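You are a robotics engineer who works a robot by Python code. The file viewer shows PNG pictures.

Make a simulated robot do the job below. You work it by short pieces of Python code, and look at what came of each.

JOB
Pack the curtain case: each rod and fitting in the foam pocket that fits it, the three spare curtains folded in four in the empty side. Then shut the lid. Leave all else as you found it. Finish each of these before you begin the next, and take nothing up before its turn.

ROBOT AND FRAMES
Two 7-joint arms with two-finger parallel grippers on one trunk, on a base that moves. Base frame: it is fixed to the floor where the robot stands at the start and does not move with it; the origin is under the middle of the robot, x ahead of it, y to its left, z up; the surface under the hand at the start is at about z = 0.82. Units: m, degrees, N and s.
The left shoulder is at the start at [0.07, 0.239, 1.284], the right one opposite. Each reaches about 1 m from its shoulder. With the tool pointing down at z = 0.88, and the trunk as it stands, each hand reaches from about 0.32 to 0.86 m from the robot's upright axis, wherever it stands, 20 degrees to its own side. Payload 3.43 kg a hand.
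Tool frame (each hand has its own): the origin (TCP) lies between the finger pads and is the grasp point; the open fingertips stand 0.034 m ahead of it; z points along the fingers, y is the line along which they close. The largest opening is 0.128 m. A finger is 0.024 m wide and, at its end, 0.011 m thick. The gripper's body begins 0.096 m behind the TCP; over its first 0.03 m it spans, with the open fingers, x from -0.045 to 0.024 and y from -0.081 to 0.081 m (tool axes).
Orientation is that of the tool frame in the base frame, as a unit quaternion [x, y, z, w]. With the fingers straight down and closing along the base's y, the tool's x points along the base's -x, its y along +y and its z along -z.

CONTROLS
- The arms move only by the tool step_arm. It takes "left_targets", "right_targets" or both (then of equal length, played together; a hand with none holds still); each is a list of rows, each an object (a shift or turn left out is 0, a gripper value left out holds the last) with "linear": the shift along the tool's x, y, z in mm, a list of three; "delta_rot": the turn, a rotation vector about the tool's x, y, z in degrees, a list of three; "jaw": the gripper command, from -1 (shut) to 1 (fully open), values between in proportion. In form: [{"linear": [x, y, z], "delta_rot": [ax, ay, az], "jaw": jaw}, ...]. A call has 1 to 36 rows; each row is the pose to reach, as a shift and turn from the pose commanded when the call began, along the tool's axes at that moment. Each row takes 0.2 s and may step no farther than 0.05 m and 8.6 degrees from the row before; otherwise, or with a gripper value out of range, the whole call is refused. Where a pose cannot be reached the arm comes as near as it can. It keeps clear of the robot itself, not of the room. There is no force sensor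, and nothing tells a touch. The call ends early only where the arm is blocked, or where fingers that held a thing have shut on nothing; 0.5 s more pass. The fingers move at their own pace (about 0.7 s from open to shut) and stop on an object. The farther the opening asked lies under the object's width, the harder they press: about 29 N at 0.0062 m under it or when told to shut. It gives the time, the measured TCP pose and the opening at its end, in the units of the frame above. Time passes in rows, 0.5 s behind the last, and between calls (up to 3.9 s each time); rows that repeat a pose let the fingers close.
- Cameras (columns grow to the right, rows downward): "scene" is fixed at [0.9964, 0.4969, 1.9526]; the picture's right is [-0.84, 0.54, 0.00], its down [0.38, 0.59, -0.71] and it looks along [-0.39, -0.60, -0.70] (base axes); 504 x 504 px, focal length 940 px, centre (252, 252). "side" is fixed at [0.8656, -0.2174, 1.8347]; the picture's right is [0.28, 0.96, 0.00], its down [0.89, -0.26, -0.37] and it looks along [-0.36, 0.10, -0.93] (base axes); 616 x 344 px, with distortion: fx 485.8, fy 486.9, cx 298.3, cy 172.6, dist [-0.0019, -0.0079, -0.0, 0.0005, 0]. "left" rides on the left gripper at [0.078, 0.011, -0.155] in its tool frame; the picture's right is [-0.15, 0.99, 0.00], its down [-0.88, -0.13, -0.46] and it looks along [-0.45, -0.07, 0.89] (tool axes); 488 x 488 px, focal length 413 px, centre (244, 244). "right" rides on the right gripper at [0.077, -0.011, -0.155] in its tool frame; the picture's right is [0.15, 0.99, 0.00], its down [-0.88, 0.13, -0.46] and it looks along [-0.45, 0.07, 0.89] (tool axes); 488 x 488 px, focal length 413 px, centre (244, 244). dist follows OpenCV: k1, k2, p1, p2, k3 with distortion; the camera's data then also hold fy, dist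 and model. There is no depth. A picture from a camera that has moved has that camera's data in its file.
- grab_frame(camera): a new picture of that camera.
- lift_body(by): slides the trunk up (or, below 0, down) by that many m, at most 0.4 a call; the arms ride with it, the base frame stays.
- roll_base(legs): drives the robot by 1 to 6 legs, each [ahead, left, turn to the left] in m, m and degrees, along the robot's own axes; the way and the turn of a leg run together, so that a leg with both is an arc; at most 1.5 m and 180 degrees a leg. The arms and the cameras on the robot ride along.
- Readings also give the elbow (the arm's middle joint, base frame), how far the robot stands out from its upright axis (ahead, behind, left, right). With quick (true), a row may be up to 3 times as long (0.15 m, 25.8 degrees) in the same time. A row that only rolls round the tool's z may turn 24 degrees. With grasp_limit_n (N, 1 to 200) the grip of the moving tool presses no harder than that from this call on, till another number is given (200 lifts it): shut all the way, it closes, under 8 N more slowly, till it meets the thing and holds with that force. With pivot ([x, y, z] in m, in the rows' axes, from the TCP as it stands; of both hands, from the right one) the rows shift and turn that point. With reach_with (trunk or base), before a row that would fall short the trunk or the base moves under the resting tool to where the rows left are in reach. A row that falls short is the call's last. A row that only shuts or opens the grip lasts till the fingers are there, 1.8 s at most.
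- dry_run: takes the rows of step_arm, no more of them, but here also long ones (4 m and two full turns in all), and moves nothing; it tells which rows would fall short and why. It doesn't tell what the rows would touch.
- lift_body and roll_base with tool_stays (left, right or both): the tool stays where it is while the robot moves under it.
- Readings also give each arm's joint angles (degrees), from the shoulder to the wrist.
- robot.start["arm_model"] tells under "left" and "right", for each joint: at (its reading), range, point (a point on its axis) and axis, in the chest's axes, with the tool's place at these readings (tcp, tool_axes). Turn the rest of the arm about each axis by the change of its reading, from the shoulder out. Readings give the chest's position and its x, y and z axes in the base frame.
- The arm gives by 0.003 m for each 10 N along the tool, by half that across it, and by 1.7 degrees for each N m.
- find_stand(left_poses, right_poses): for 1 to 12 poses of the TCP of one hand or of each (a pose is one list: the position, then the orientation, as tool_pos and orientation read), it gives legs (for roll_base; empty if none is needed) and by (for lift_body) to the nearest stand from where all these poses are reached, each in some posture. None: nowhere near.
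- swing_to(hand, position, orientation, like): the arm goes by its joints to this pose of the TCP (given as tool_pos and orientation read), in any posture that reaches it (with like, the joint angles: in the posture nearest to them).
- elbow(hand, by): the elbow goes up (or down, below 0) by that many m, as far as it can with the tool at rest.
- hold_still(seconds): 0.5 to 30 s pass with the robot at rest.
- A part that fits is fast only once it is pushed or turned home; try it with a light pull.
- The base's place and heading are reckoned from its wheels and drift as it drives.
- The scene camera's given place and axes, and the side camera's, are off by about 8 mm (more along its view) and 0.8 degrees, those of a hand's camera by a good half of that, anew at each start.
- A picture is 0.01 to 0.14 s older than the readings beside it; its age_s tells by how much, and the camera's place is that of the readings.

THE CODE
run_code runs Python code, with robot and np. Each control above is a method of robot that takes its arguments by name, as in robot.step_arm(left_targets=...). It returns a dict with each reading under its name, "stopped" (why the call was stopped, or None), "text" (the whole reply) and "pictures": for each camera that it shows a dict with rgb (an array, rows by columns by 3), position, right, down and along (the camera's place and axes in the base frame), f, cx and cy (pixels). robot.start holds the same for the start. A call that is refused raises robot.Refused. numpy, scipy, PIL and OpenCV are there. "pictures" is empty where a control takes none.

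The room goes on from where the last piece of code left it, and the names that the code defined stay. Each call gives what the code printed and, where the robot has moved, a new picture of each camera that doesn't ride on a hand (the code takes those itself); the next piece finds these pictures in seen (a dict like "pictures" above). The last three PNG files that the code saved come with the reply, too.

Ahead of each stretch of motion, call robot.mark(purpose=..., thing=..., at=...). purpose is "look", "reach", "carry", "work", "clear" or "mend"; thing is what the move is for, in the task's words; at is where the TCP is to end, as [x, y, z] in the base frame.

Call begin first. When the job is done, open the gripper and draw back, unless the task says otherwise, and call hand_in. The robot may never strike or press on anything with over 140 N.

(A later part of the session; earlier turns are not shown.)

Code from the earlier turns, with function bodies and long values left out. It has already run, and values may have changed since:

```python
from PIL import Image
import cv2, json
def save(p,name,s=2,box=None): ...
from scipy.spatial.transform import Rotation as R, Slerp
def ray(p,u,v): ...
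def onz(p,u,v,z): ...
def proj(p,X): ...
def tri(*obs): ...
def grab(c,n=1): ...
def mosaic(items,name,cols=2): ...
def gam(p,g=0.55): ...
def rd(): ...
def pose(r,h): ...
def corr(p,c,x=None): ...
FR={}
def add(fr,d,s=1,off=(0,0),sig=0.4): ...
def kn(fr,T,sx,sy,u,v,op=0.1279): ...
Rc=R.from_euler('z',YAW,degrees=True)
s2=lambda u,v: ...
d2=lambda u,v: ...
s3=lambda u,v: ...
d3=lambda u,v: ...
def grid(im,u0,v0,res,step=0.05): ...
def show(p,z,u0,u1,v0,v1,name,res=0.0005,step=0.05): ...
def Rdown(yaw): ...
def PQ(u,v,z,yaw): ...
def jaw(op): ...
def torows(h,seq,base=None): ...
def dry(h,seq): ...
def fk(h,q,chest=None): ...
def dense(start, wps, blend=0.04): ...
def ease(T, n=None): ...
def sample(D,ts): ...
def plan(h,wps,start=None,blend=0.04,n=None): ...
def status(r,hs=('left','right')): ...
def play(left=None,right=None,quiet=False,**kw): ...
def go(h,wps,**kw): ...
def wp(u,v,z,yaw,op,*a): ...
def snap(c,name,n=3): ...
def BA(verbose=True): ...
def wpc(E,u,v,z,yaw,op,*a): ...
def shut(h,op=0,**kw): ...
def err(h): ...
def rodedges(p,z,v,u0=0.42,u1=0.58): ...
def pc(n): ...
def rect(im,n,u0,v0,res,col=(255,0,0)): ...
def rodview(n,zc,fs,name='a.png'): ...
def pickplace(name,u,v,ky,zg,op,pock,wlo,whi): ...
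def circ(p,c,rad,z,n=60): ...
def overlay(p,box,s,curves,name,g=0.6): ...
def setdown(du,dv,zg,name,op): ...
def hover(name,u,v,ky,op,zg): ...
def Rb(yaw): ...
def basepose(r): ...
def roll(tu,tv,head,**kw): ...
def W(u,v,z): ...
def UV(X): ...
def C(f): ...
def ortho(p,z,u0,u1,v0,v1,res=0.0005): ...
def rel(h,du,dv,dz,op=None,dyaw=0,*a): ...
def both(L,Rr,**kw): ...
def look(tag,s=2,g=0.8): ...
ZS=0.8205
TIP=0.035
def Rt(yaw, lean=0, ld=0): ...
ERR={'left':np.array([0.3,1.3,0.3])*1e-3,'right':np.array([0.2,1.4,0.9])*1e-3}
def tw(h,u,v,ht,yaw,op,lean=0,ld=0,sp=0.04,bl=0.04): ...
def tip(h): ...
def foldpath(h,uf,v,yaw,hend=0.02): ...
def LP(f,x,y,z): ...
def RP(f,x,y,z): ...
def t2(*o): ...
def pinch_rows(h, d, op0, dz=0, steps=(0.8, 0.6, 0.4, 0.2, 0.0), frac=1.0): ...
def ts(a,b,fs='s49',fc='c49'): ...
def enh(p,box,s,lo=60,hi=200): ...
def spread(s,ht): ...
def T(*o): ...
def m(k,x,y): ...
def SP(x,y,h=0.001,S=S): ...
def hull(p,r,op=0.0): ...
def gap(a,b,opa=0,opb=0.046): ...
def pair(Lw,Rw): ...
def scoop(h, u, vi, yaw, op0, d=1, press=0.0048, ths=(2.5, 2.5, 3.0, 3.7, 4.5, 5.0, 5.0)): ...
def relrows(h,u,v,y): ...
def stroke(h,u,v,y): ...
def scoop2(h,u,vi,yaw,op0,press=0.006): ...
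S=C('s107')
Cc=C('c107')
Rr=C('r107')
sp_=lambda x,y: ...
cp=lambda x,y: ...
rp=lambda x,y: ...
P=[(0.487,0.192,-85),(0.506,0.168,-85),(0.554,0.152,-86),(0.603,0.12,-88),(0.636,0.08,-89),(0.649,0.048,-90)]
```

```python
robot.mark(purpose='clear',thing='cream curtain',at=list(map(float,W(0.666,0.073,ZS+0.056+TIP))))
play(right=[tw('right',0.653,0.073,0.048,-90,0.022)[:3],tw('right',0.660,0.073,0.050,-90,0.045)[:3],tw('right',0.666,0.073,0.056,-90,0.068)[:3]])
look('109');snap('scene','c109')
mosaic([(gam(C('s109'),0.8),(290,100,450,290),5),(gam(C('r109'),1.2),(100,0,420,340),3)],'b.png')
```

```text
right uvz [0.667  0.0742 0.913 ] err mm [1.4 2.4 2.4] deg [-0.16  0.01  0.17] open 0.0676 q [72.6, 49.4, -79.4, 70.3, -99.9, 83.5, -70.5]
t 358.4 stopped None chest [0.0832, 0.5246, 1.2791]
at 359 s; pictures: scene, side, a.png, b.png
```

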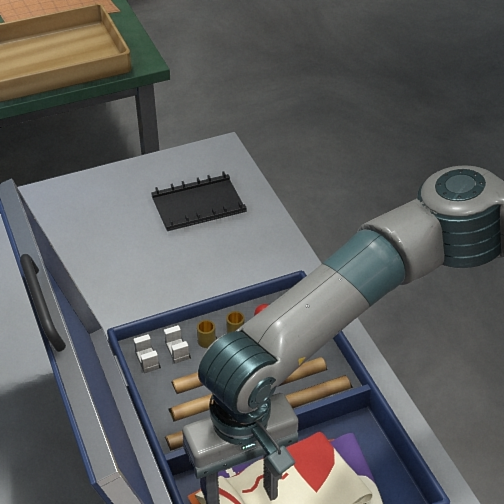

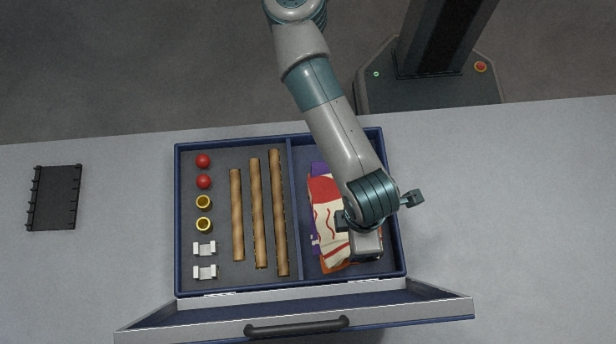

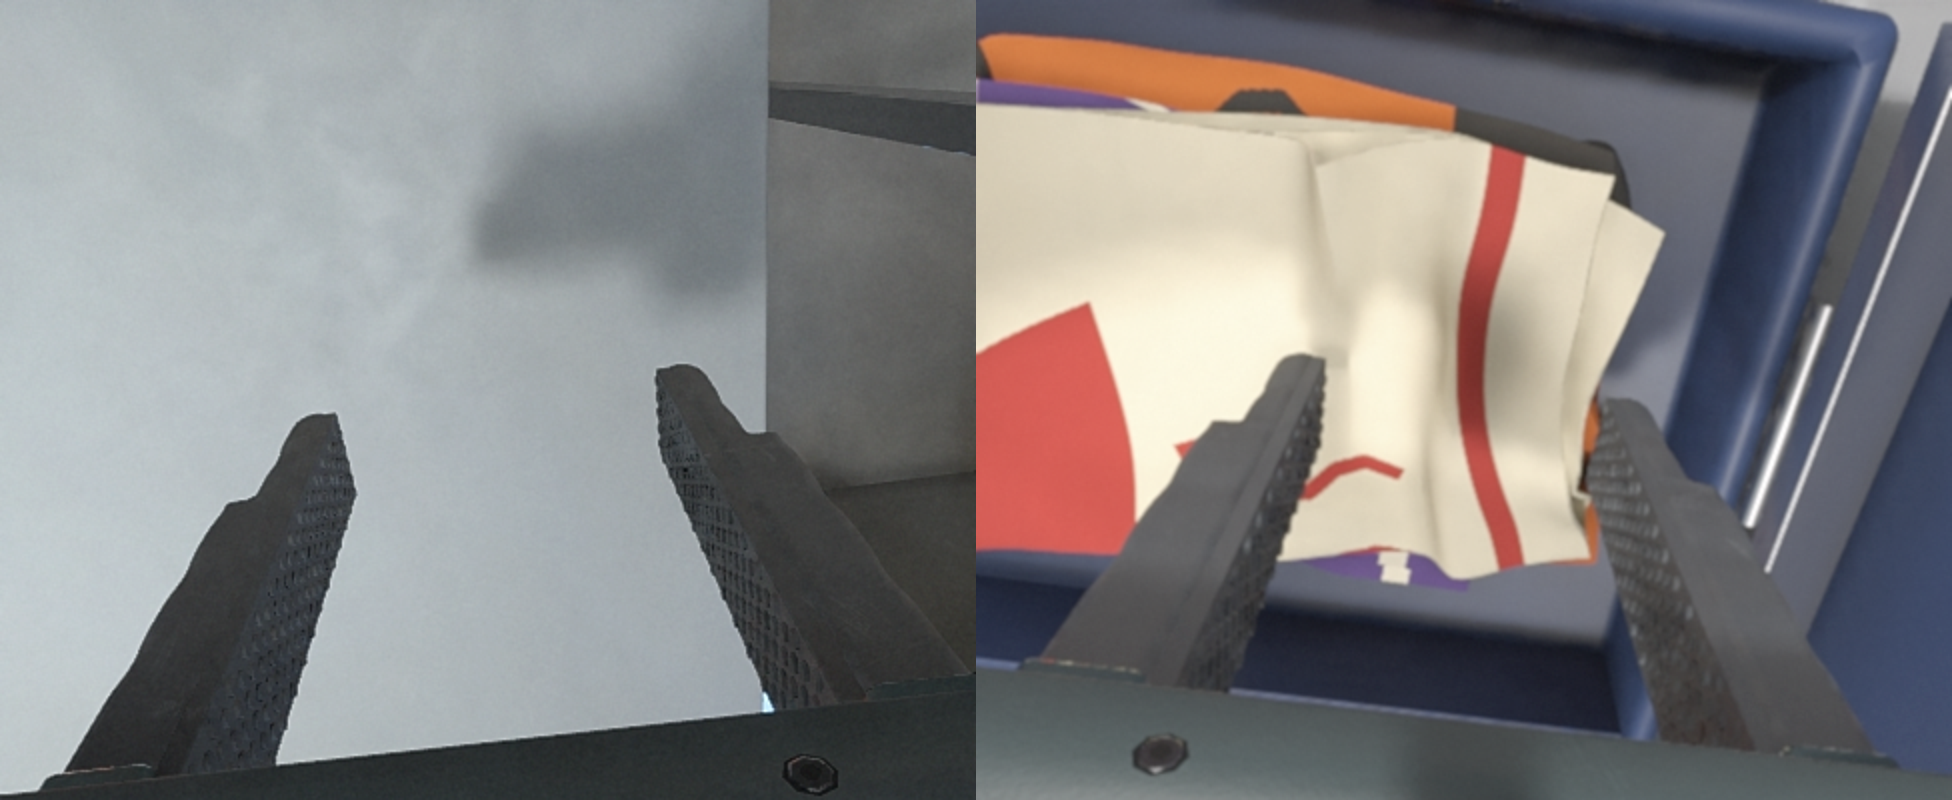

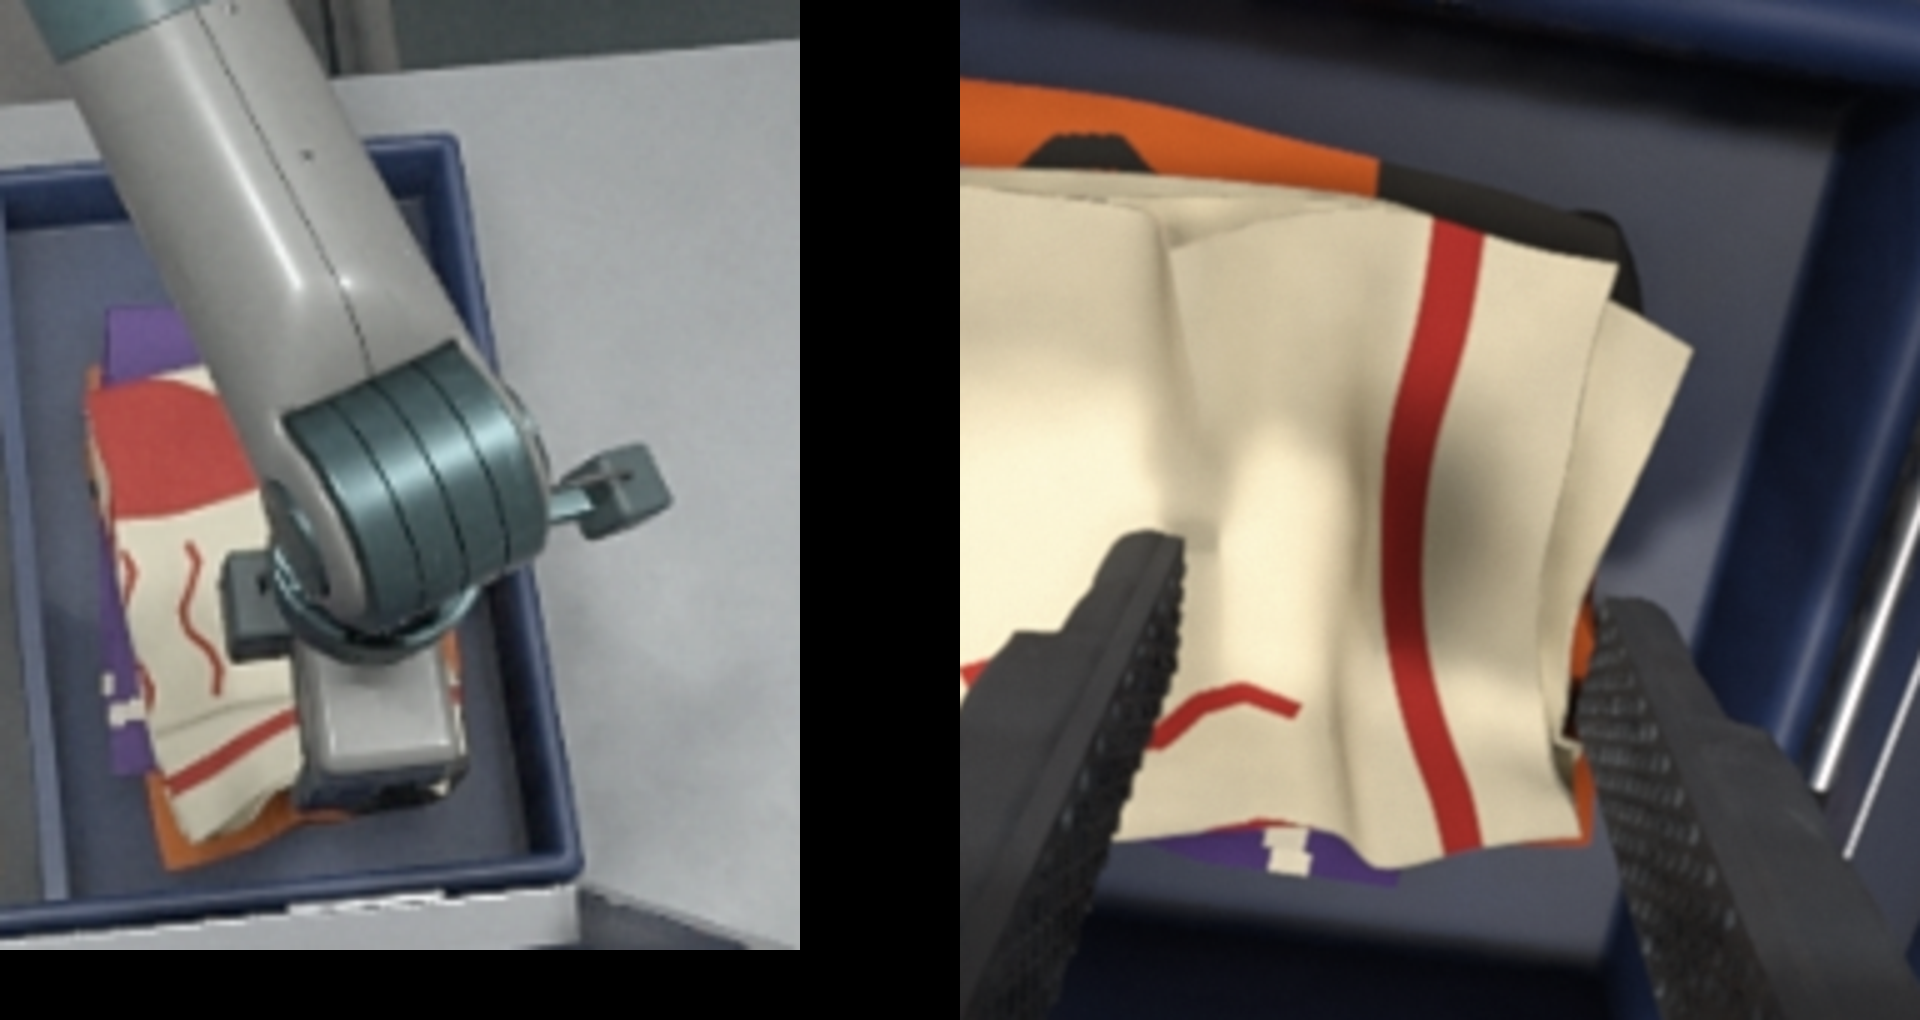

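```python
S=snap('side','s110',8);Cc=snap('scene','c110',8)
mosaic([(gam(S,0.55),(100,270,490,344),4.5)],'a.png',1)
save(gam(Cc,0.6),'b.png',4,(0,160,200,504))
for name,X in (('handle',W(0.845,-0.05,1.215)),('front',W(0.417,-0.05,0.86))):
    for k in FR:
        if FR[k][0] in('left','right'):
            p=C(k);uv=proj(p,X)[0];d=(X-p['position'])@p['along']
            if d>0 and 0<uv[0]<488 and 0<uv[1]<380: print(name,k,uv.round(),round(d,3),UV(p['position']).round(2))
```

```text
front left0 [49. 37.] 0.506 [0.4  0.19 1.43]
front right0 [379.  93.] 0.518 [ 0.4  -0.23  1.41]
front r49 [206. 232.] 0.453 [0.43 0.15 1.27]
front r50 [  1. 267.] 0.343 [0.59 0.15 1.16]
front r65 [ 58. 307.] 0.334 [0.5  0.19 1.13]
front r66 [ 58. 307.] 0.334 [0.5  0.19 1.13]
front r78 [357. 266.] 0.339 [0.58 0.05 1.15]
front r79 [357. 265.] 0.34 [0.58 0.05 1.15]
front r80 [357. 266.] 0.34 [0.58 0.05 1.15]
front r81 [357. 265.] 0.339 [0.58 0.05 1.15]
front r82 [357. 265.] 0.34 [0.58 0.05 1.15]
front r87 [186. 230.] 0.452 [0.45 0.15 1.27]
front r94 [450. 375.] 0.384 [0.67 0.18 1.14]
front r95 [450. 375.] 0.384 [0.67 0.18 1.14]
front r96 [450. 376.] 0.384 [0.67 0.18 1.14]
front r97 [450. 375.] 0.384 [0.67 0.18 1.14]
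front r98 [449. 376.] 0.384 [0.67 0.18 1.14]
front r99 [449. 376.] 0.384 [0.67 0.18 1.14]
front r100 [449. 376.] 0.384 [0.67 0.18 1.14]
front r107 [179. 234.] 0.443 [0.46 0.15 1.26]
at 359 s; pictures: a.png, b.png
```

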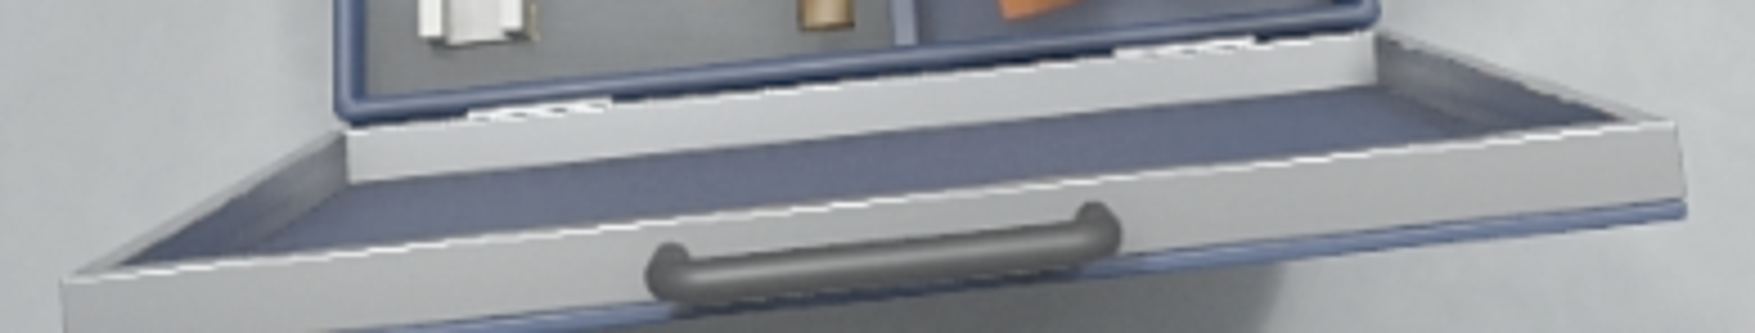

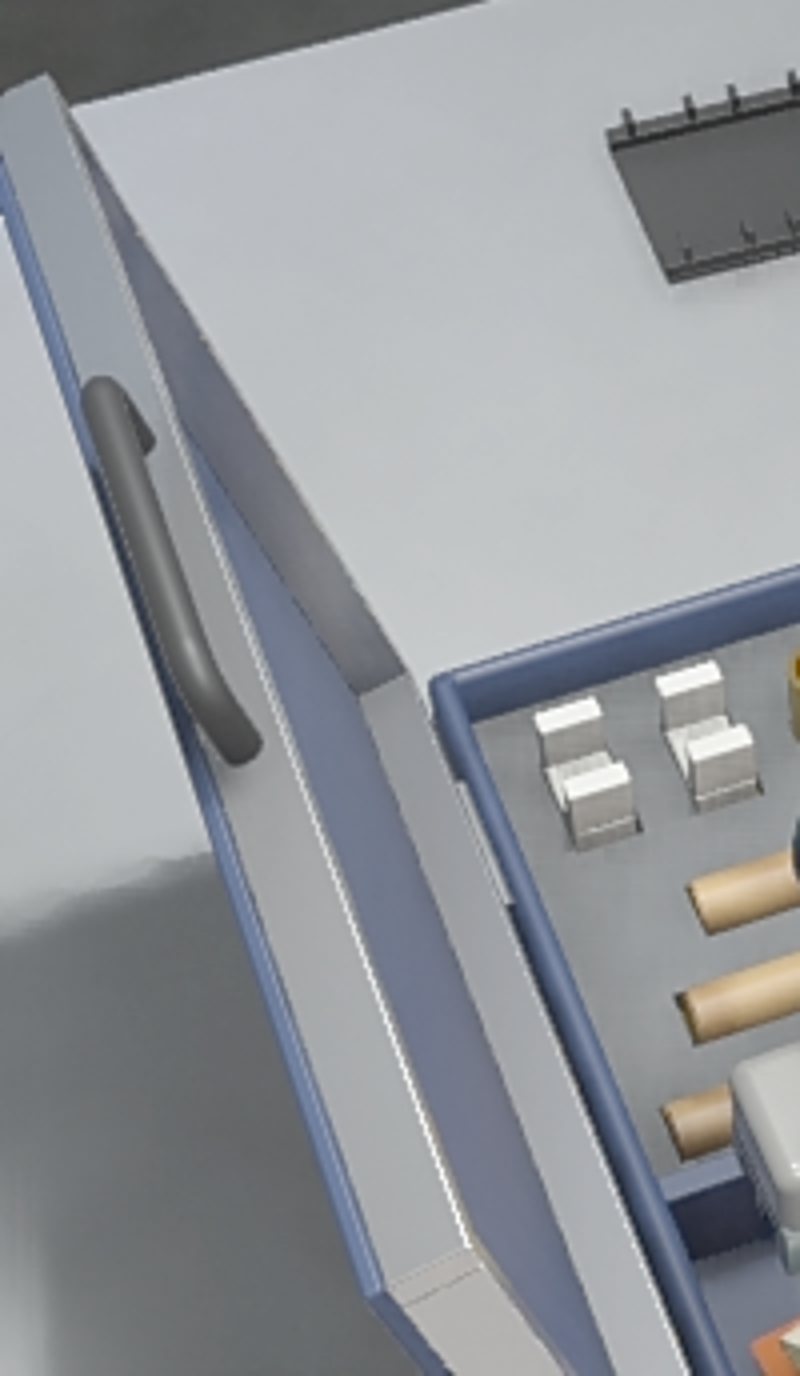

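```python
sp_=lambda x,y:(S,100+x/4.5,270+y/4.5);cp=lambda x,y:(Cc,x/4,160+y/4)
def T2(*o):
    X,e=tri(*o);return UV(X).round(4),e
for nme,a,b in [('rim -v',(62,280),(48,73)),('rim +v',(1675,120),(468,1248)),('top +v',(1687,212),(368,1296)),('elbow -v',(670,279),(102,398)),('elbow +v',(1098,241),(203,683)),('foot -v',(672,262),(138,432)),('foot +v',(1094,222),(243,745)),('hinge a',(468,118),(461,783)),('hinge b',(610,104),(510,903)),('inner back -v',(346,131),(403,674))]:
    print(nme,T2(sp_(*a),cp(*b)))
print(UV(S['position']),UV(Cc['position']))
print('bar dia side',(41/4.5)/486*0.61,'scene',(39/4)/940*0.96)
mosaic([(gam(C('right0'),0.6),(200,0,488,250),3),(gam(C('left0'),0.6),(0,0,288,250),3)],'a.png')
```

```text
rim -v (array([ 0.8307, -0.2818,  1.1998]), [0.0003, 0.0003])
rim +v (array([0.8308, 0.1767, 1.1985]), [0.0011, 0.0011])
top +v (array([0.8557, 0.1765, 1.1929]), [0.001, 0.001])
elbow -v (array([ 0.8482, -0.111 ,  1.2202]), [0.0009, 0.0009])
elbow +v (array([0.8486, 0.0051, 1.2231]), [0.0, 0.0])
foot -v (array([ 0.8417, -0.1117,  1.203 ]), [0.0, 0.0])
foot +v (array([0.8421, 0.0072, 1.1978]), [0.0003, 0.0003])
hinge a (array([ 0.7506, -0.2242,  0.8764]), [0.0005, 0.0005])
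hinge b (array([ 0.7506, -0.1628,  0.8782]), [0.0006, 0.0006])
inner back -v (array([ 0.755 , -0.2737,  0.8882]), [0.0016, 0.0016])
[ 0.8873 -0.0562  1.8406] [0.896  0.6711 1.9584]
bar dia side 0.01143575674439872 scene 0.009957446808510637
at 359 s; pictures: a.png
```

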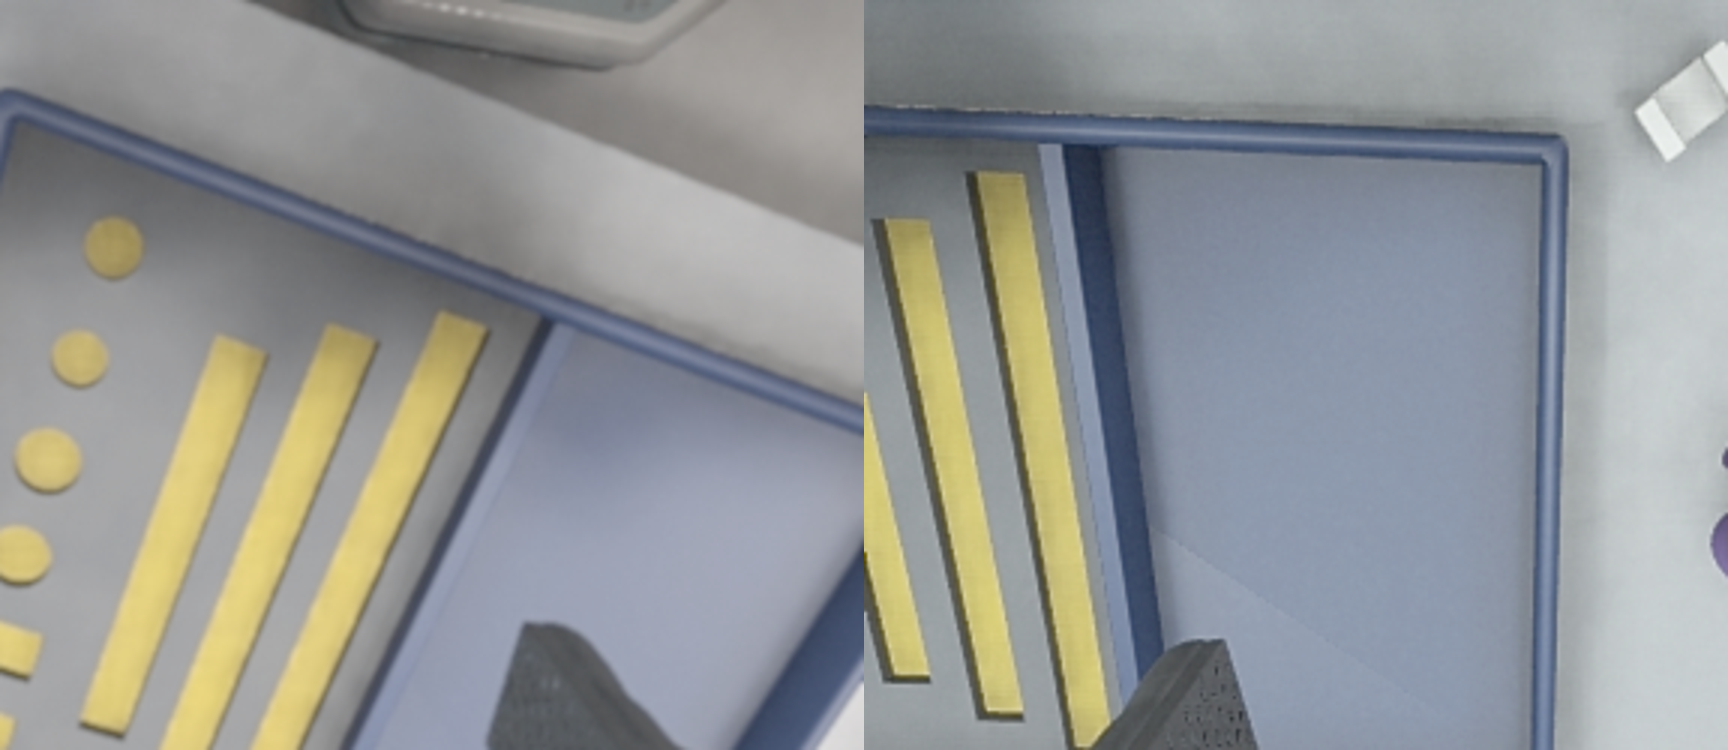

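```python
HG=np.array([0.7495,0.876]);BAR=np.array([0.8485,1.222]);VB=-0.053
def lidpose(dphi,p,op,sk=14,e=0.013,up=0.0,back=0.0):
    a=np.radians(dphi);Q=np.array([[np.cos(a),-np.sin(a)],[np.sin(a),np.cos(a)]]);b=HG+Q@(BAR-HG)
    r=Rt(-90,90-p,180)*R.from_euler('y',-sk,degrees=True)
    z=r.apply([0,0,1]);upv=Rc.apply([np.sin(np.radians(p)),0,np.cos(np.radians(p))])
    return (W(b[0],VB,b[1])+z*(e-TIP-back)+upv*up-ERR['right'],r,jaw(op))
print(Rc.inv().apply(lidpose(0,58,0)[1].apply([0,0,1])))
pre=[tw('right',0.62,0.06,0.25,-90,0.05,8,180)[:3],lidpose(0,58,0.028,back=0.05)]
for p0,p1,sk in [(58,40,14),(62,35,18),(55,45,14),(65,35,20)]:
    seq=[pre[0],lidpose(0,p0,0.028,sk,back=0.05)]+[lidpose(d,p0+(p1-p0)*d/104,0,sk) for d in np.linspace(0,105,15)]
    print(p0,p1,sk,dry('right',seq))
```

```text
[ 0.5142 -0.2419 -0.8229]
58 40 14 every row is in reach
62 35 18 every row is in reach
55 45 14 every row is in reach
65 35 20 every row is in reach
at 359 s; pictures: scene, side
```

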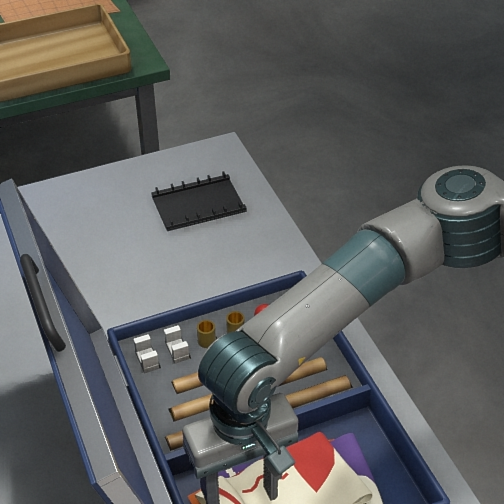

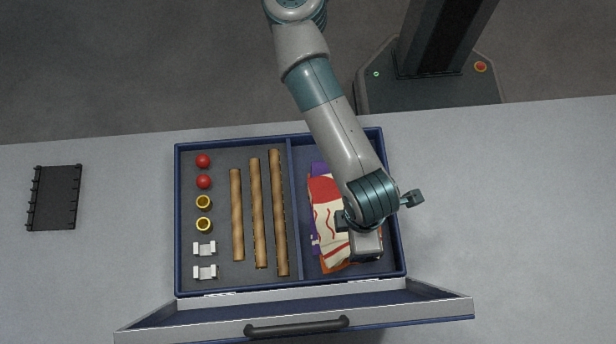

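```python
for p0,p1,sk in [(58,40,8),(60,40,10),(55,40,5)]:
    seq=[pre[0],lidpose(0,p0,0.028,sk,back=0.05)]+[lidpose(d,p0+(p1-p0)*d/104,0,sk) for d in np.linspace(0,105,15)]
    print(p0,p1,sk,dry('right',seq))
robot.mark(purpose='reach',thing='lid',at=list(map(float,lidpose(0,60,0.028,12)[0])))
go('right',[tw('right',0.660,0.073,0.11,-90,0.066,sp=0.035,bl=0.03),tw('right',0.66,0.06,0.26,-90,0.045,10,180,sp=0.045)])
look('111');snap('scene','c111')
save(gam(C('r111'),0.9),'b.png',3,(0,0,488,380))
```

```text
58 40 8 every row is in reach
60 40 10 every row is in reach
55 40 5 every row is in reach
right uvz [0.6548 0.0609 1.1162] err mm [1.3 2.2 2.1] deg [-0.11 -0.25  0.12] open 0.0447 q [87.9, 58.4, -75.2, 85.0, -96.9, 93.4, -65.3]
t 360.3 stopped None chest [0.0831, 0.5245, 1.2783]
at 360 s; pictures: scene, side, a.png, b.png
```

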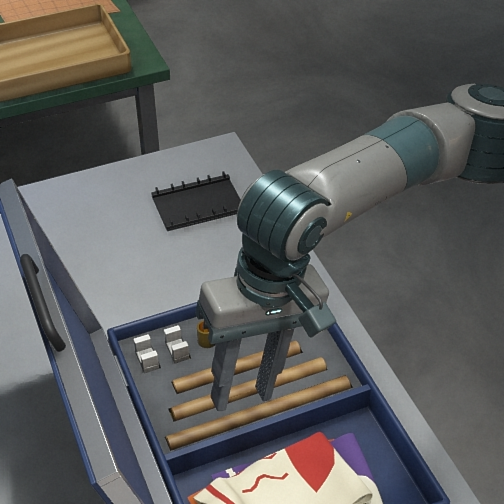

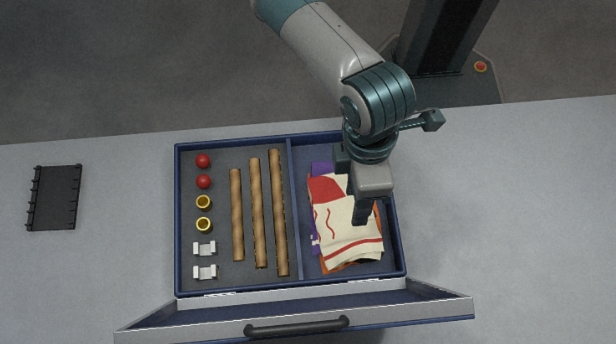

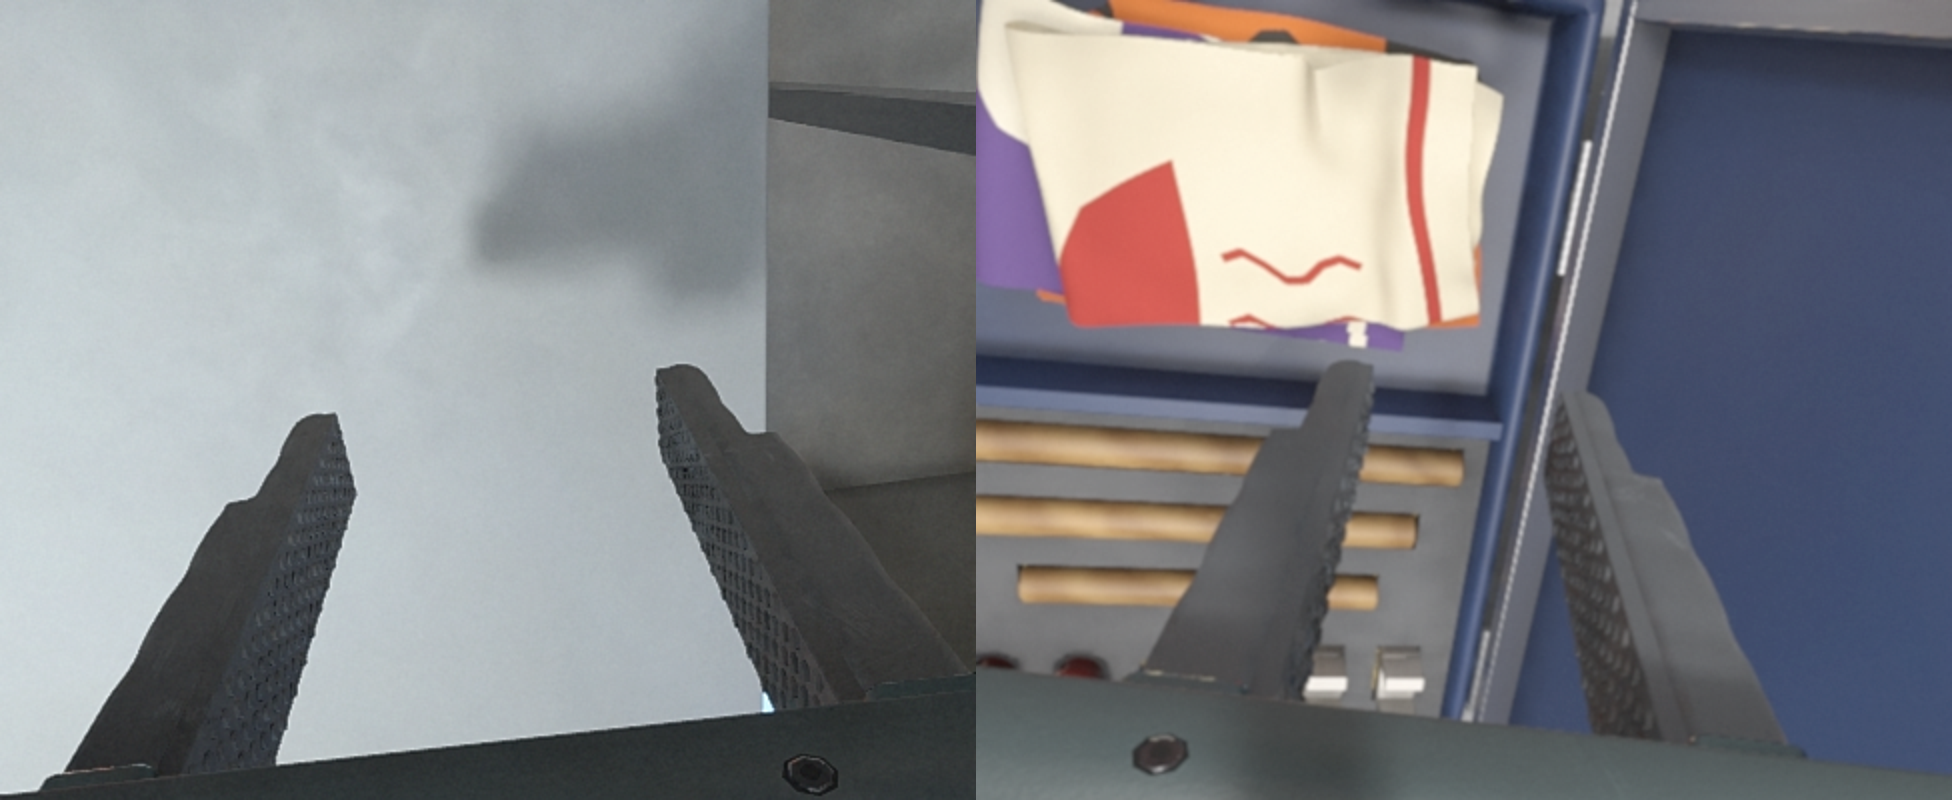

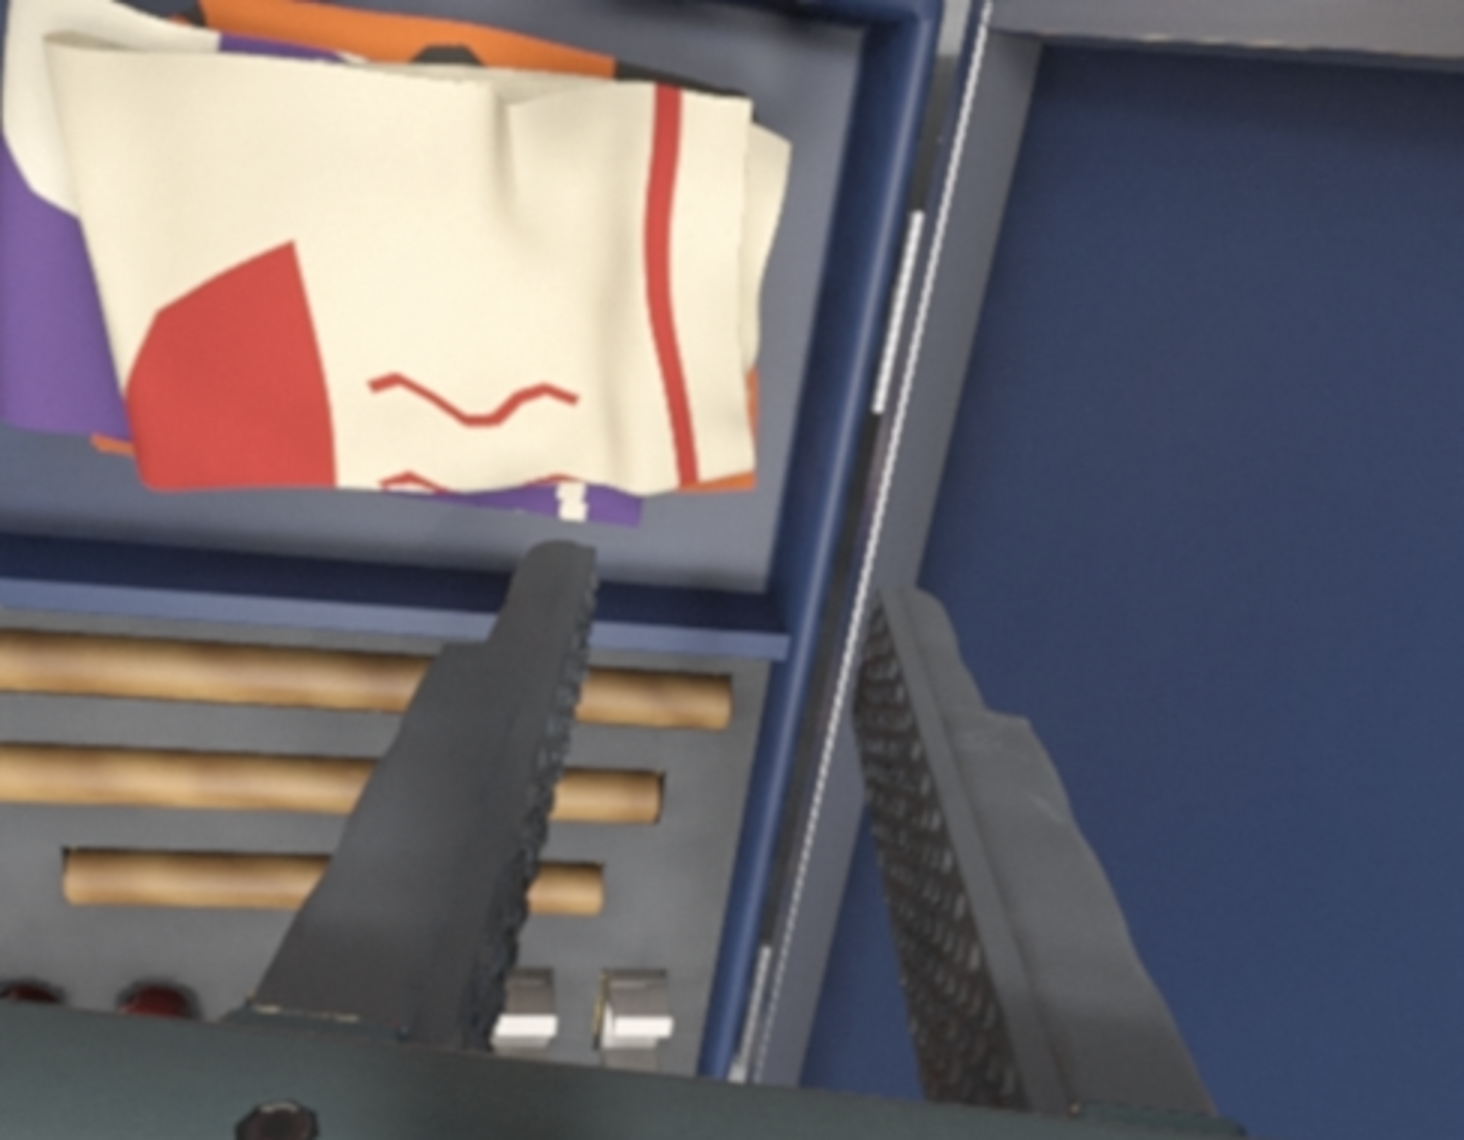

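```python
S=C('s111');Cc=C('c111');Rr=C('r111')
def top(xr,yr):
    # search the height at which the side picture matches
    best=[]
    for hh in np.arange(0.02,0.085,0.002):
        X=UV(onz(Rr,xr/3,yr/3,ZS+hh));a=ortho(Rr,ZS+hh,X[0]-0.012,X[0]+0.012,X[1]-0.012,X[1]+0.012,0.001).astype(float);b=ortho(S,ZS+hh,X[0]-0.012,X[0]+0.012,X[1]-0.012,X[1]+0.012,0.001).astype(float)
        a=(a-a.mean((0,1))).ravel();b=(b-b.mean((0,1))).ravel();best.append((a@b/np.linalg.norm(a)/np.linalg.norm(b),hh,X[:2]))
    return max(best,key=lambda t:t[0])
for px in [(160,312),(150,480),(375,385),(575,398),(688,480),(668,90),(333,480)]: print(px,top(*px))
save(gam(S,0.8),'a.png',6,(160,120,420,310))
```

```text
(160, 312) (np.float64(0.9123318057731502), np.float64(0.03399999999999999), array([0.5261, 0.0554]))
(150, 480) (np.float64(0.7949220119834511), np.float64(0.03399999999999999), array([0.5201, 0.0024]))
(375, 385) (np.float64(0.9019188733929538), np.float64(0.023999999999999997), array([0.5884, 0.0379]))
(575, 398) (np.float64(0.8705437164138664), np.float64(0.029999999999999992), array([0.653 , 0.0421]))
(688, 480) (np.float64(0.863364042019488), np.float64(0.027999999999999994), array([0.695 , 0.0173]))
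(668, 90) (np.float64(0.9059638158629699), np.float64(0.04799999999999997), array([0.6701, 0.1373]))
(333, 480) (np.float64(0.8905350684704434), np.float64(0.03599999999999999), array([0.5765, 0.0085]))
at 360 s; pictures: a.png
```

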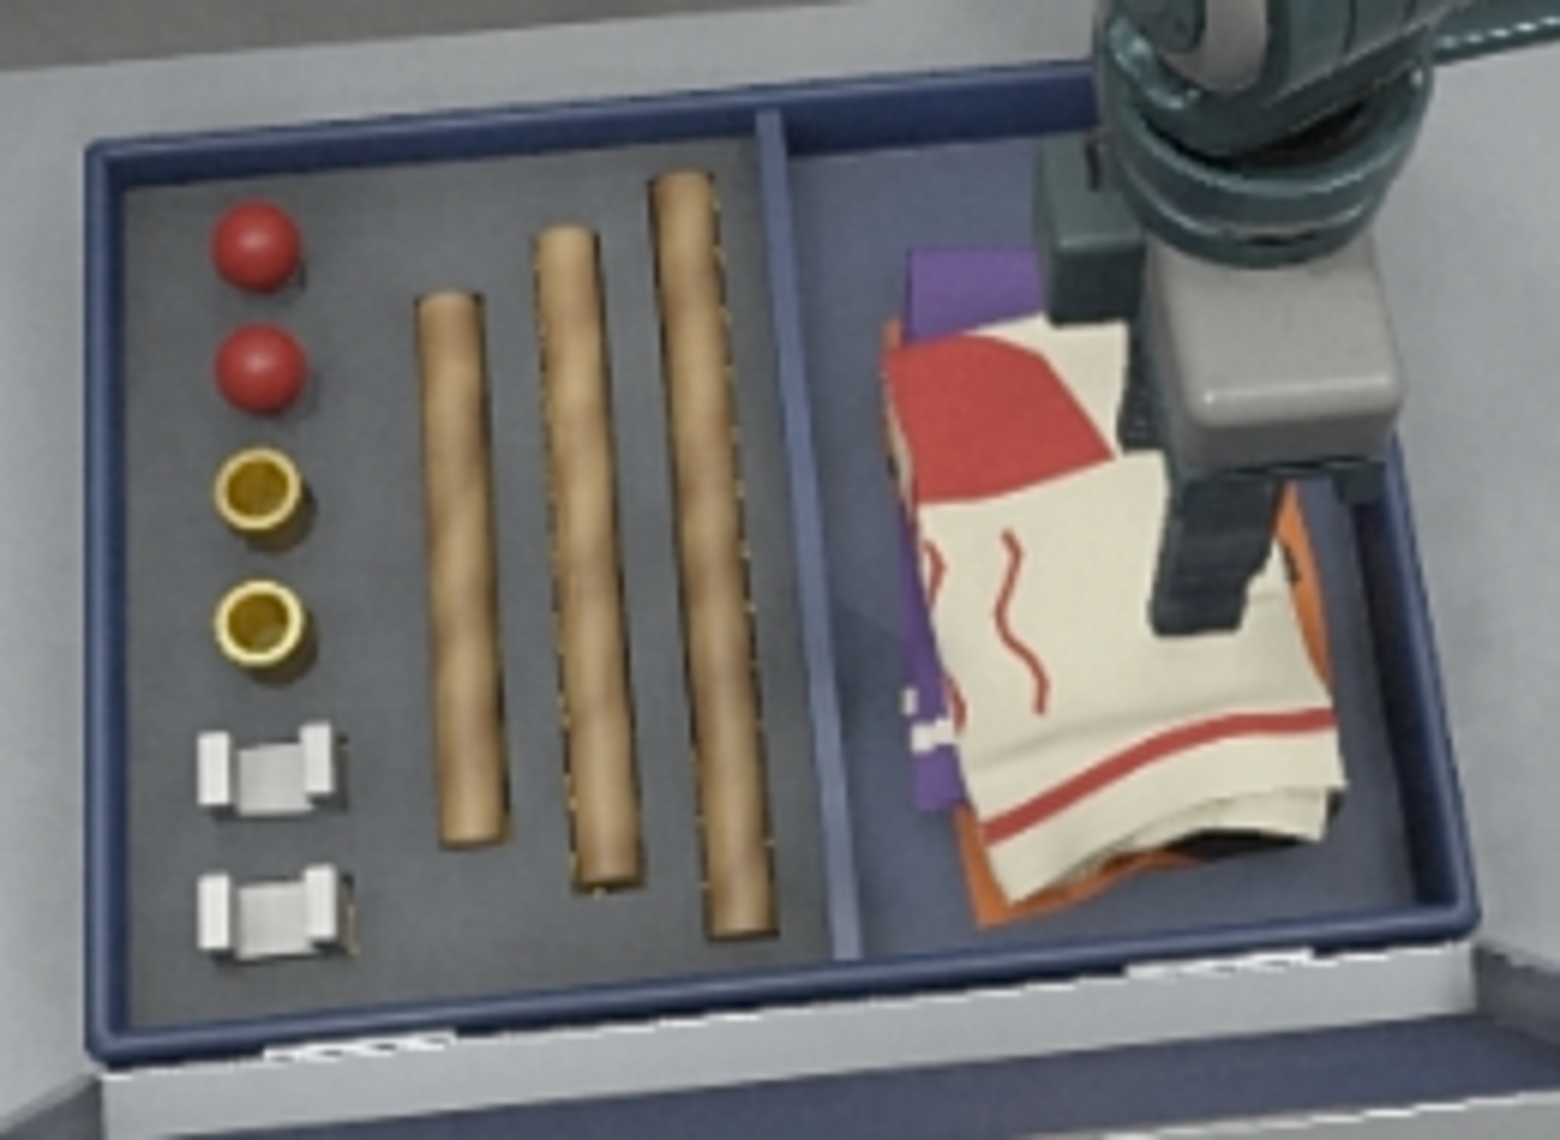

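```python
P0,P1,SK=60,40,10
mid=lidpose(0,P0+5,0.032,SK,back=0.085,up=-0.03)
print(UV(mid[0]))
go('right',[mid+(0.045,0.05),lidpose(0,P0,0.028,SK,back=0.04,up=0.002)+(0.025,)])
print(tip('right'))
look('112');snap('scene','c112')
Rr=C('r112');im=gam(Rr,0.6)['rgb'].copy();im=cv2.resize(im,None,fx=3,fy=3,interpolation=cv2.INTER_CUBIC)
for vv in np.linspace(-0.111,0.005,8):
    q=proj(Rr,W(BAR[0],vv,BAR[1]))[0]*3;cv2.circle(im,(int(q[0]),int(q[1])),4,(255,0,0),-1)
for vv in np.linspace(-0.2,0.1,10):
    q=proj(Rr,W(0.8307,vv,1.199))[0]*3;cv2.circle(im,(int(q[0]),int(q[1])),4,(0,255,0),-1)
Image.fromarray(im[:1140]).save('b.png')
save(gam(C('c112'),0.6),'c.png',6,(0,200,150,380))
```

```text
[ 0.7768 -0.0358  1.3039]
right uvz [ 0.8195 -0.0406  1.2784] err mm [0.3 3.  3.4] deg [-0.24 -0.34  0.23] open 0.0276 q [102.2, 40.5, -74.3, 40.7, -111.6, 81.6, -90.4]
t 363.7 stopped None chest [0.0835, 0.5246, 1.2784]
[ 0.8369 -0.0467  0.4282]
at 364 s; pictures: scene, side, a.png, b.png, c.png
```

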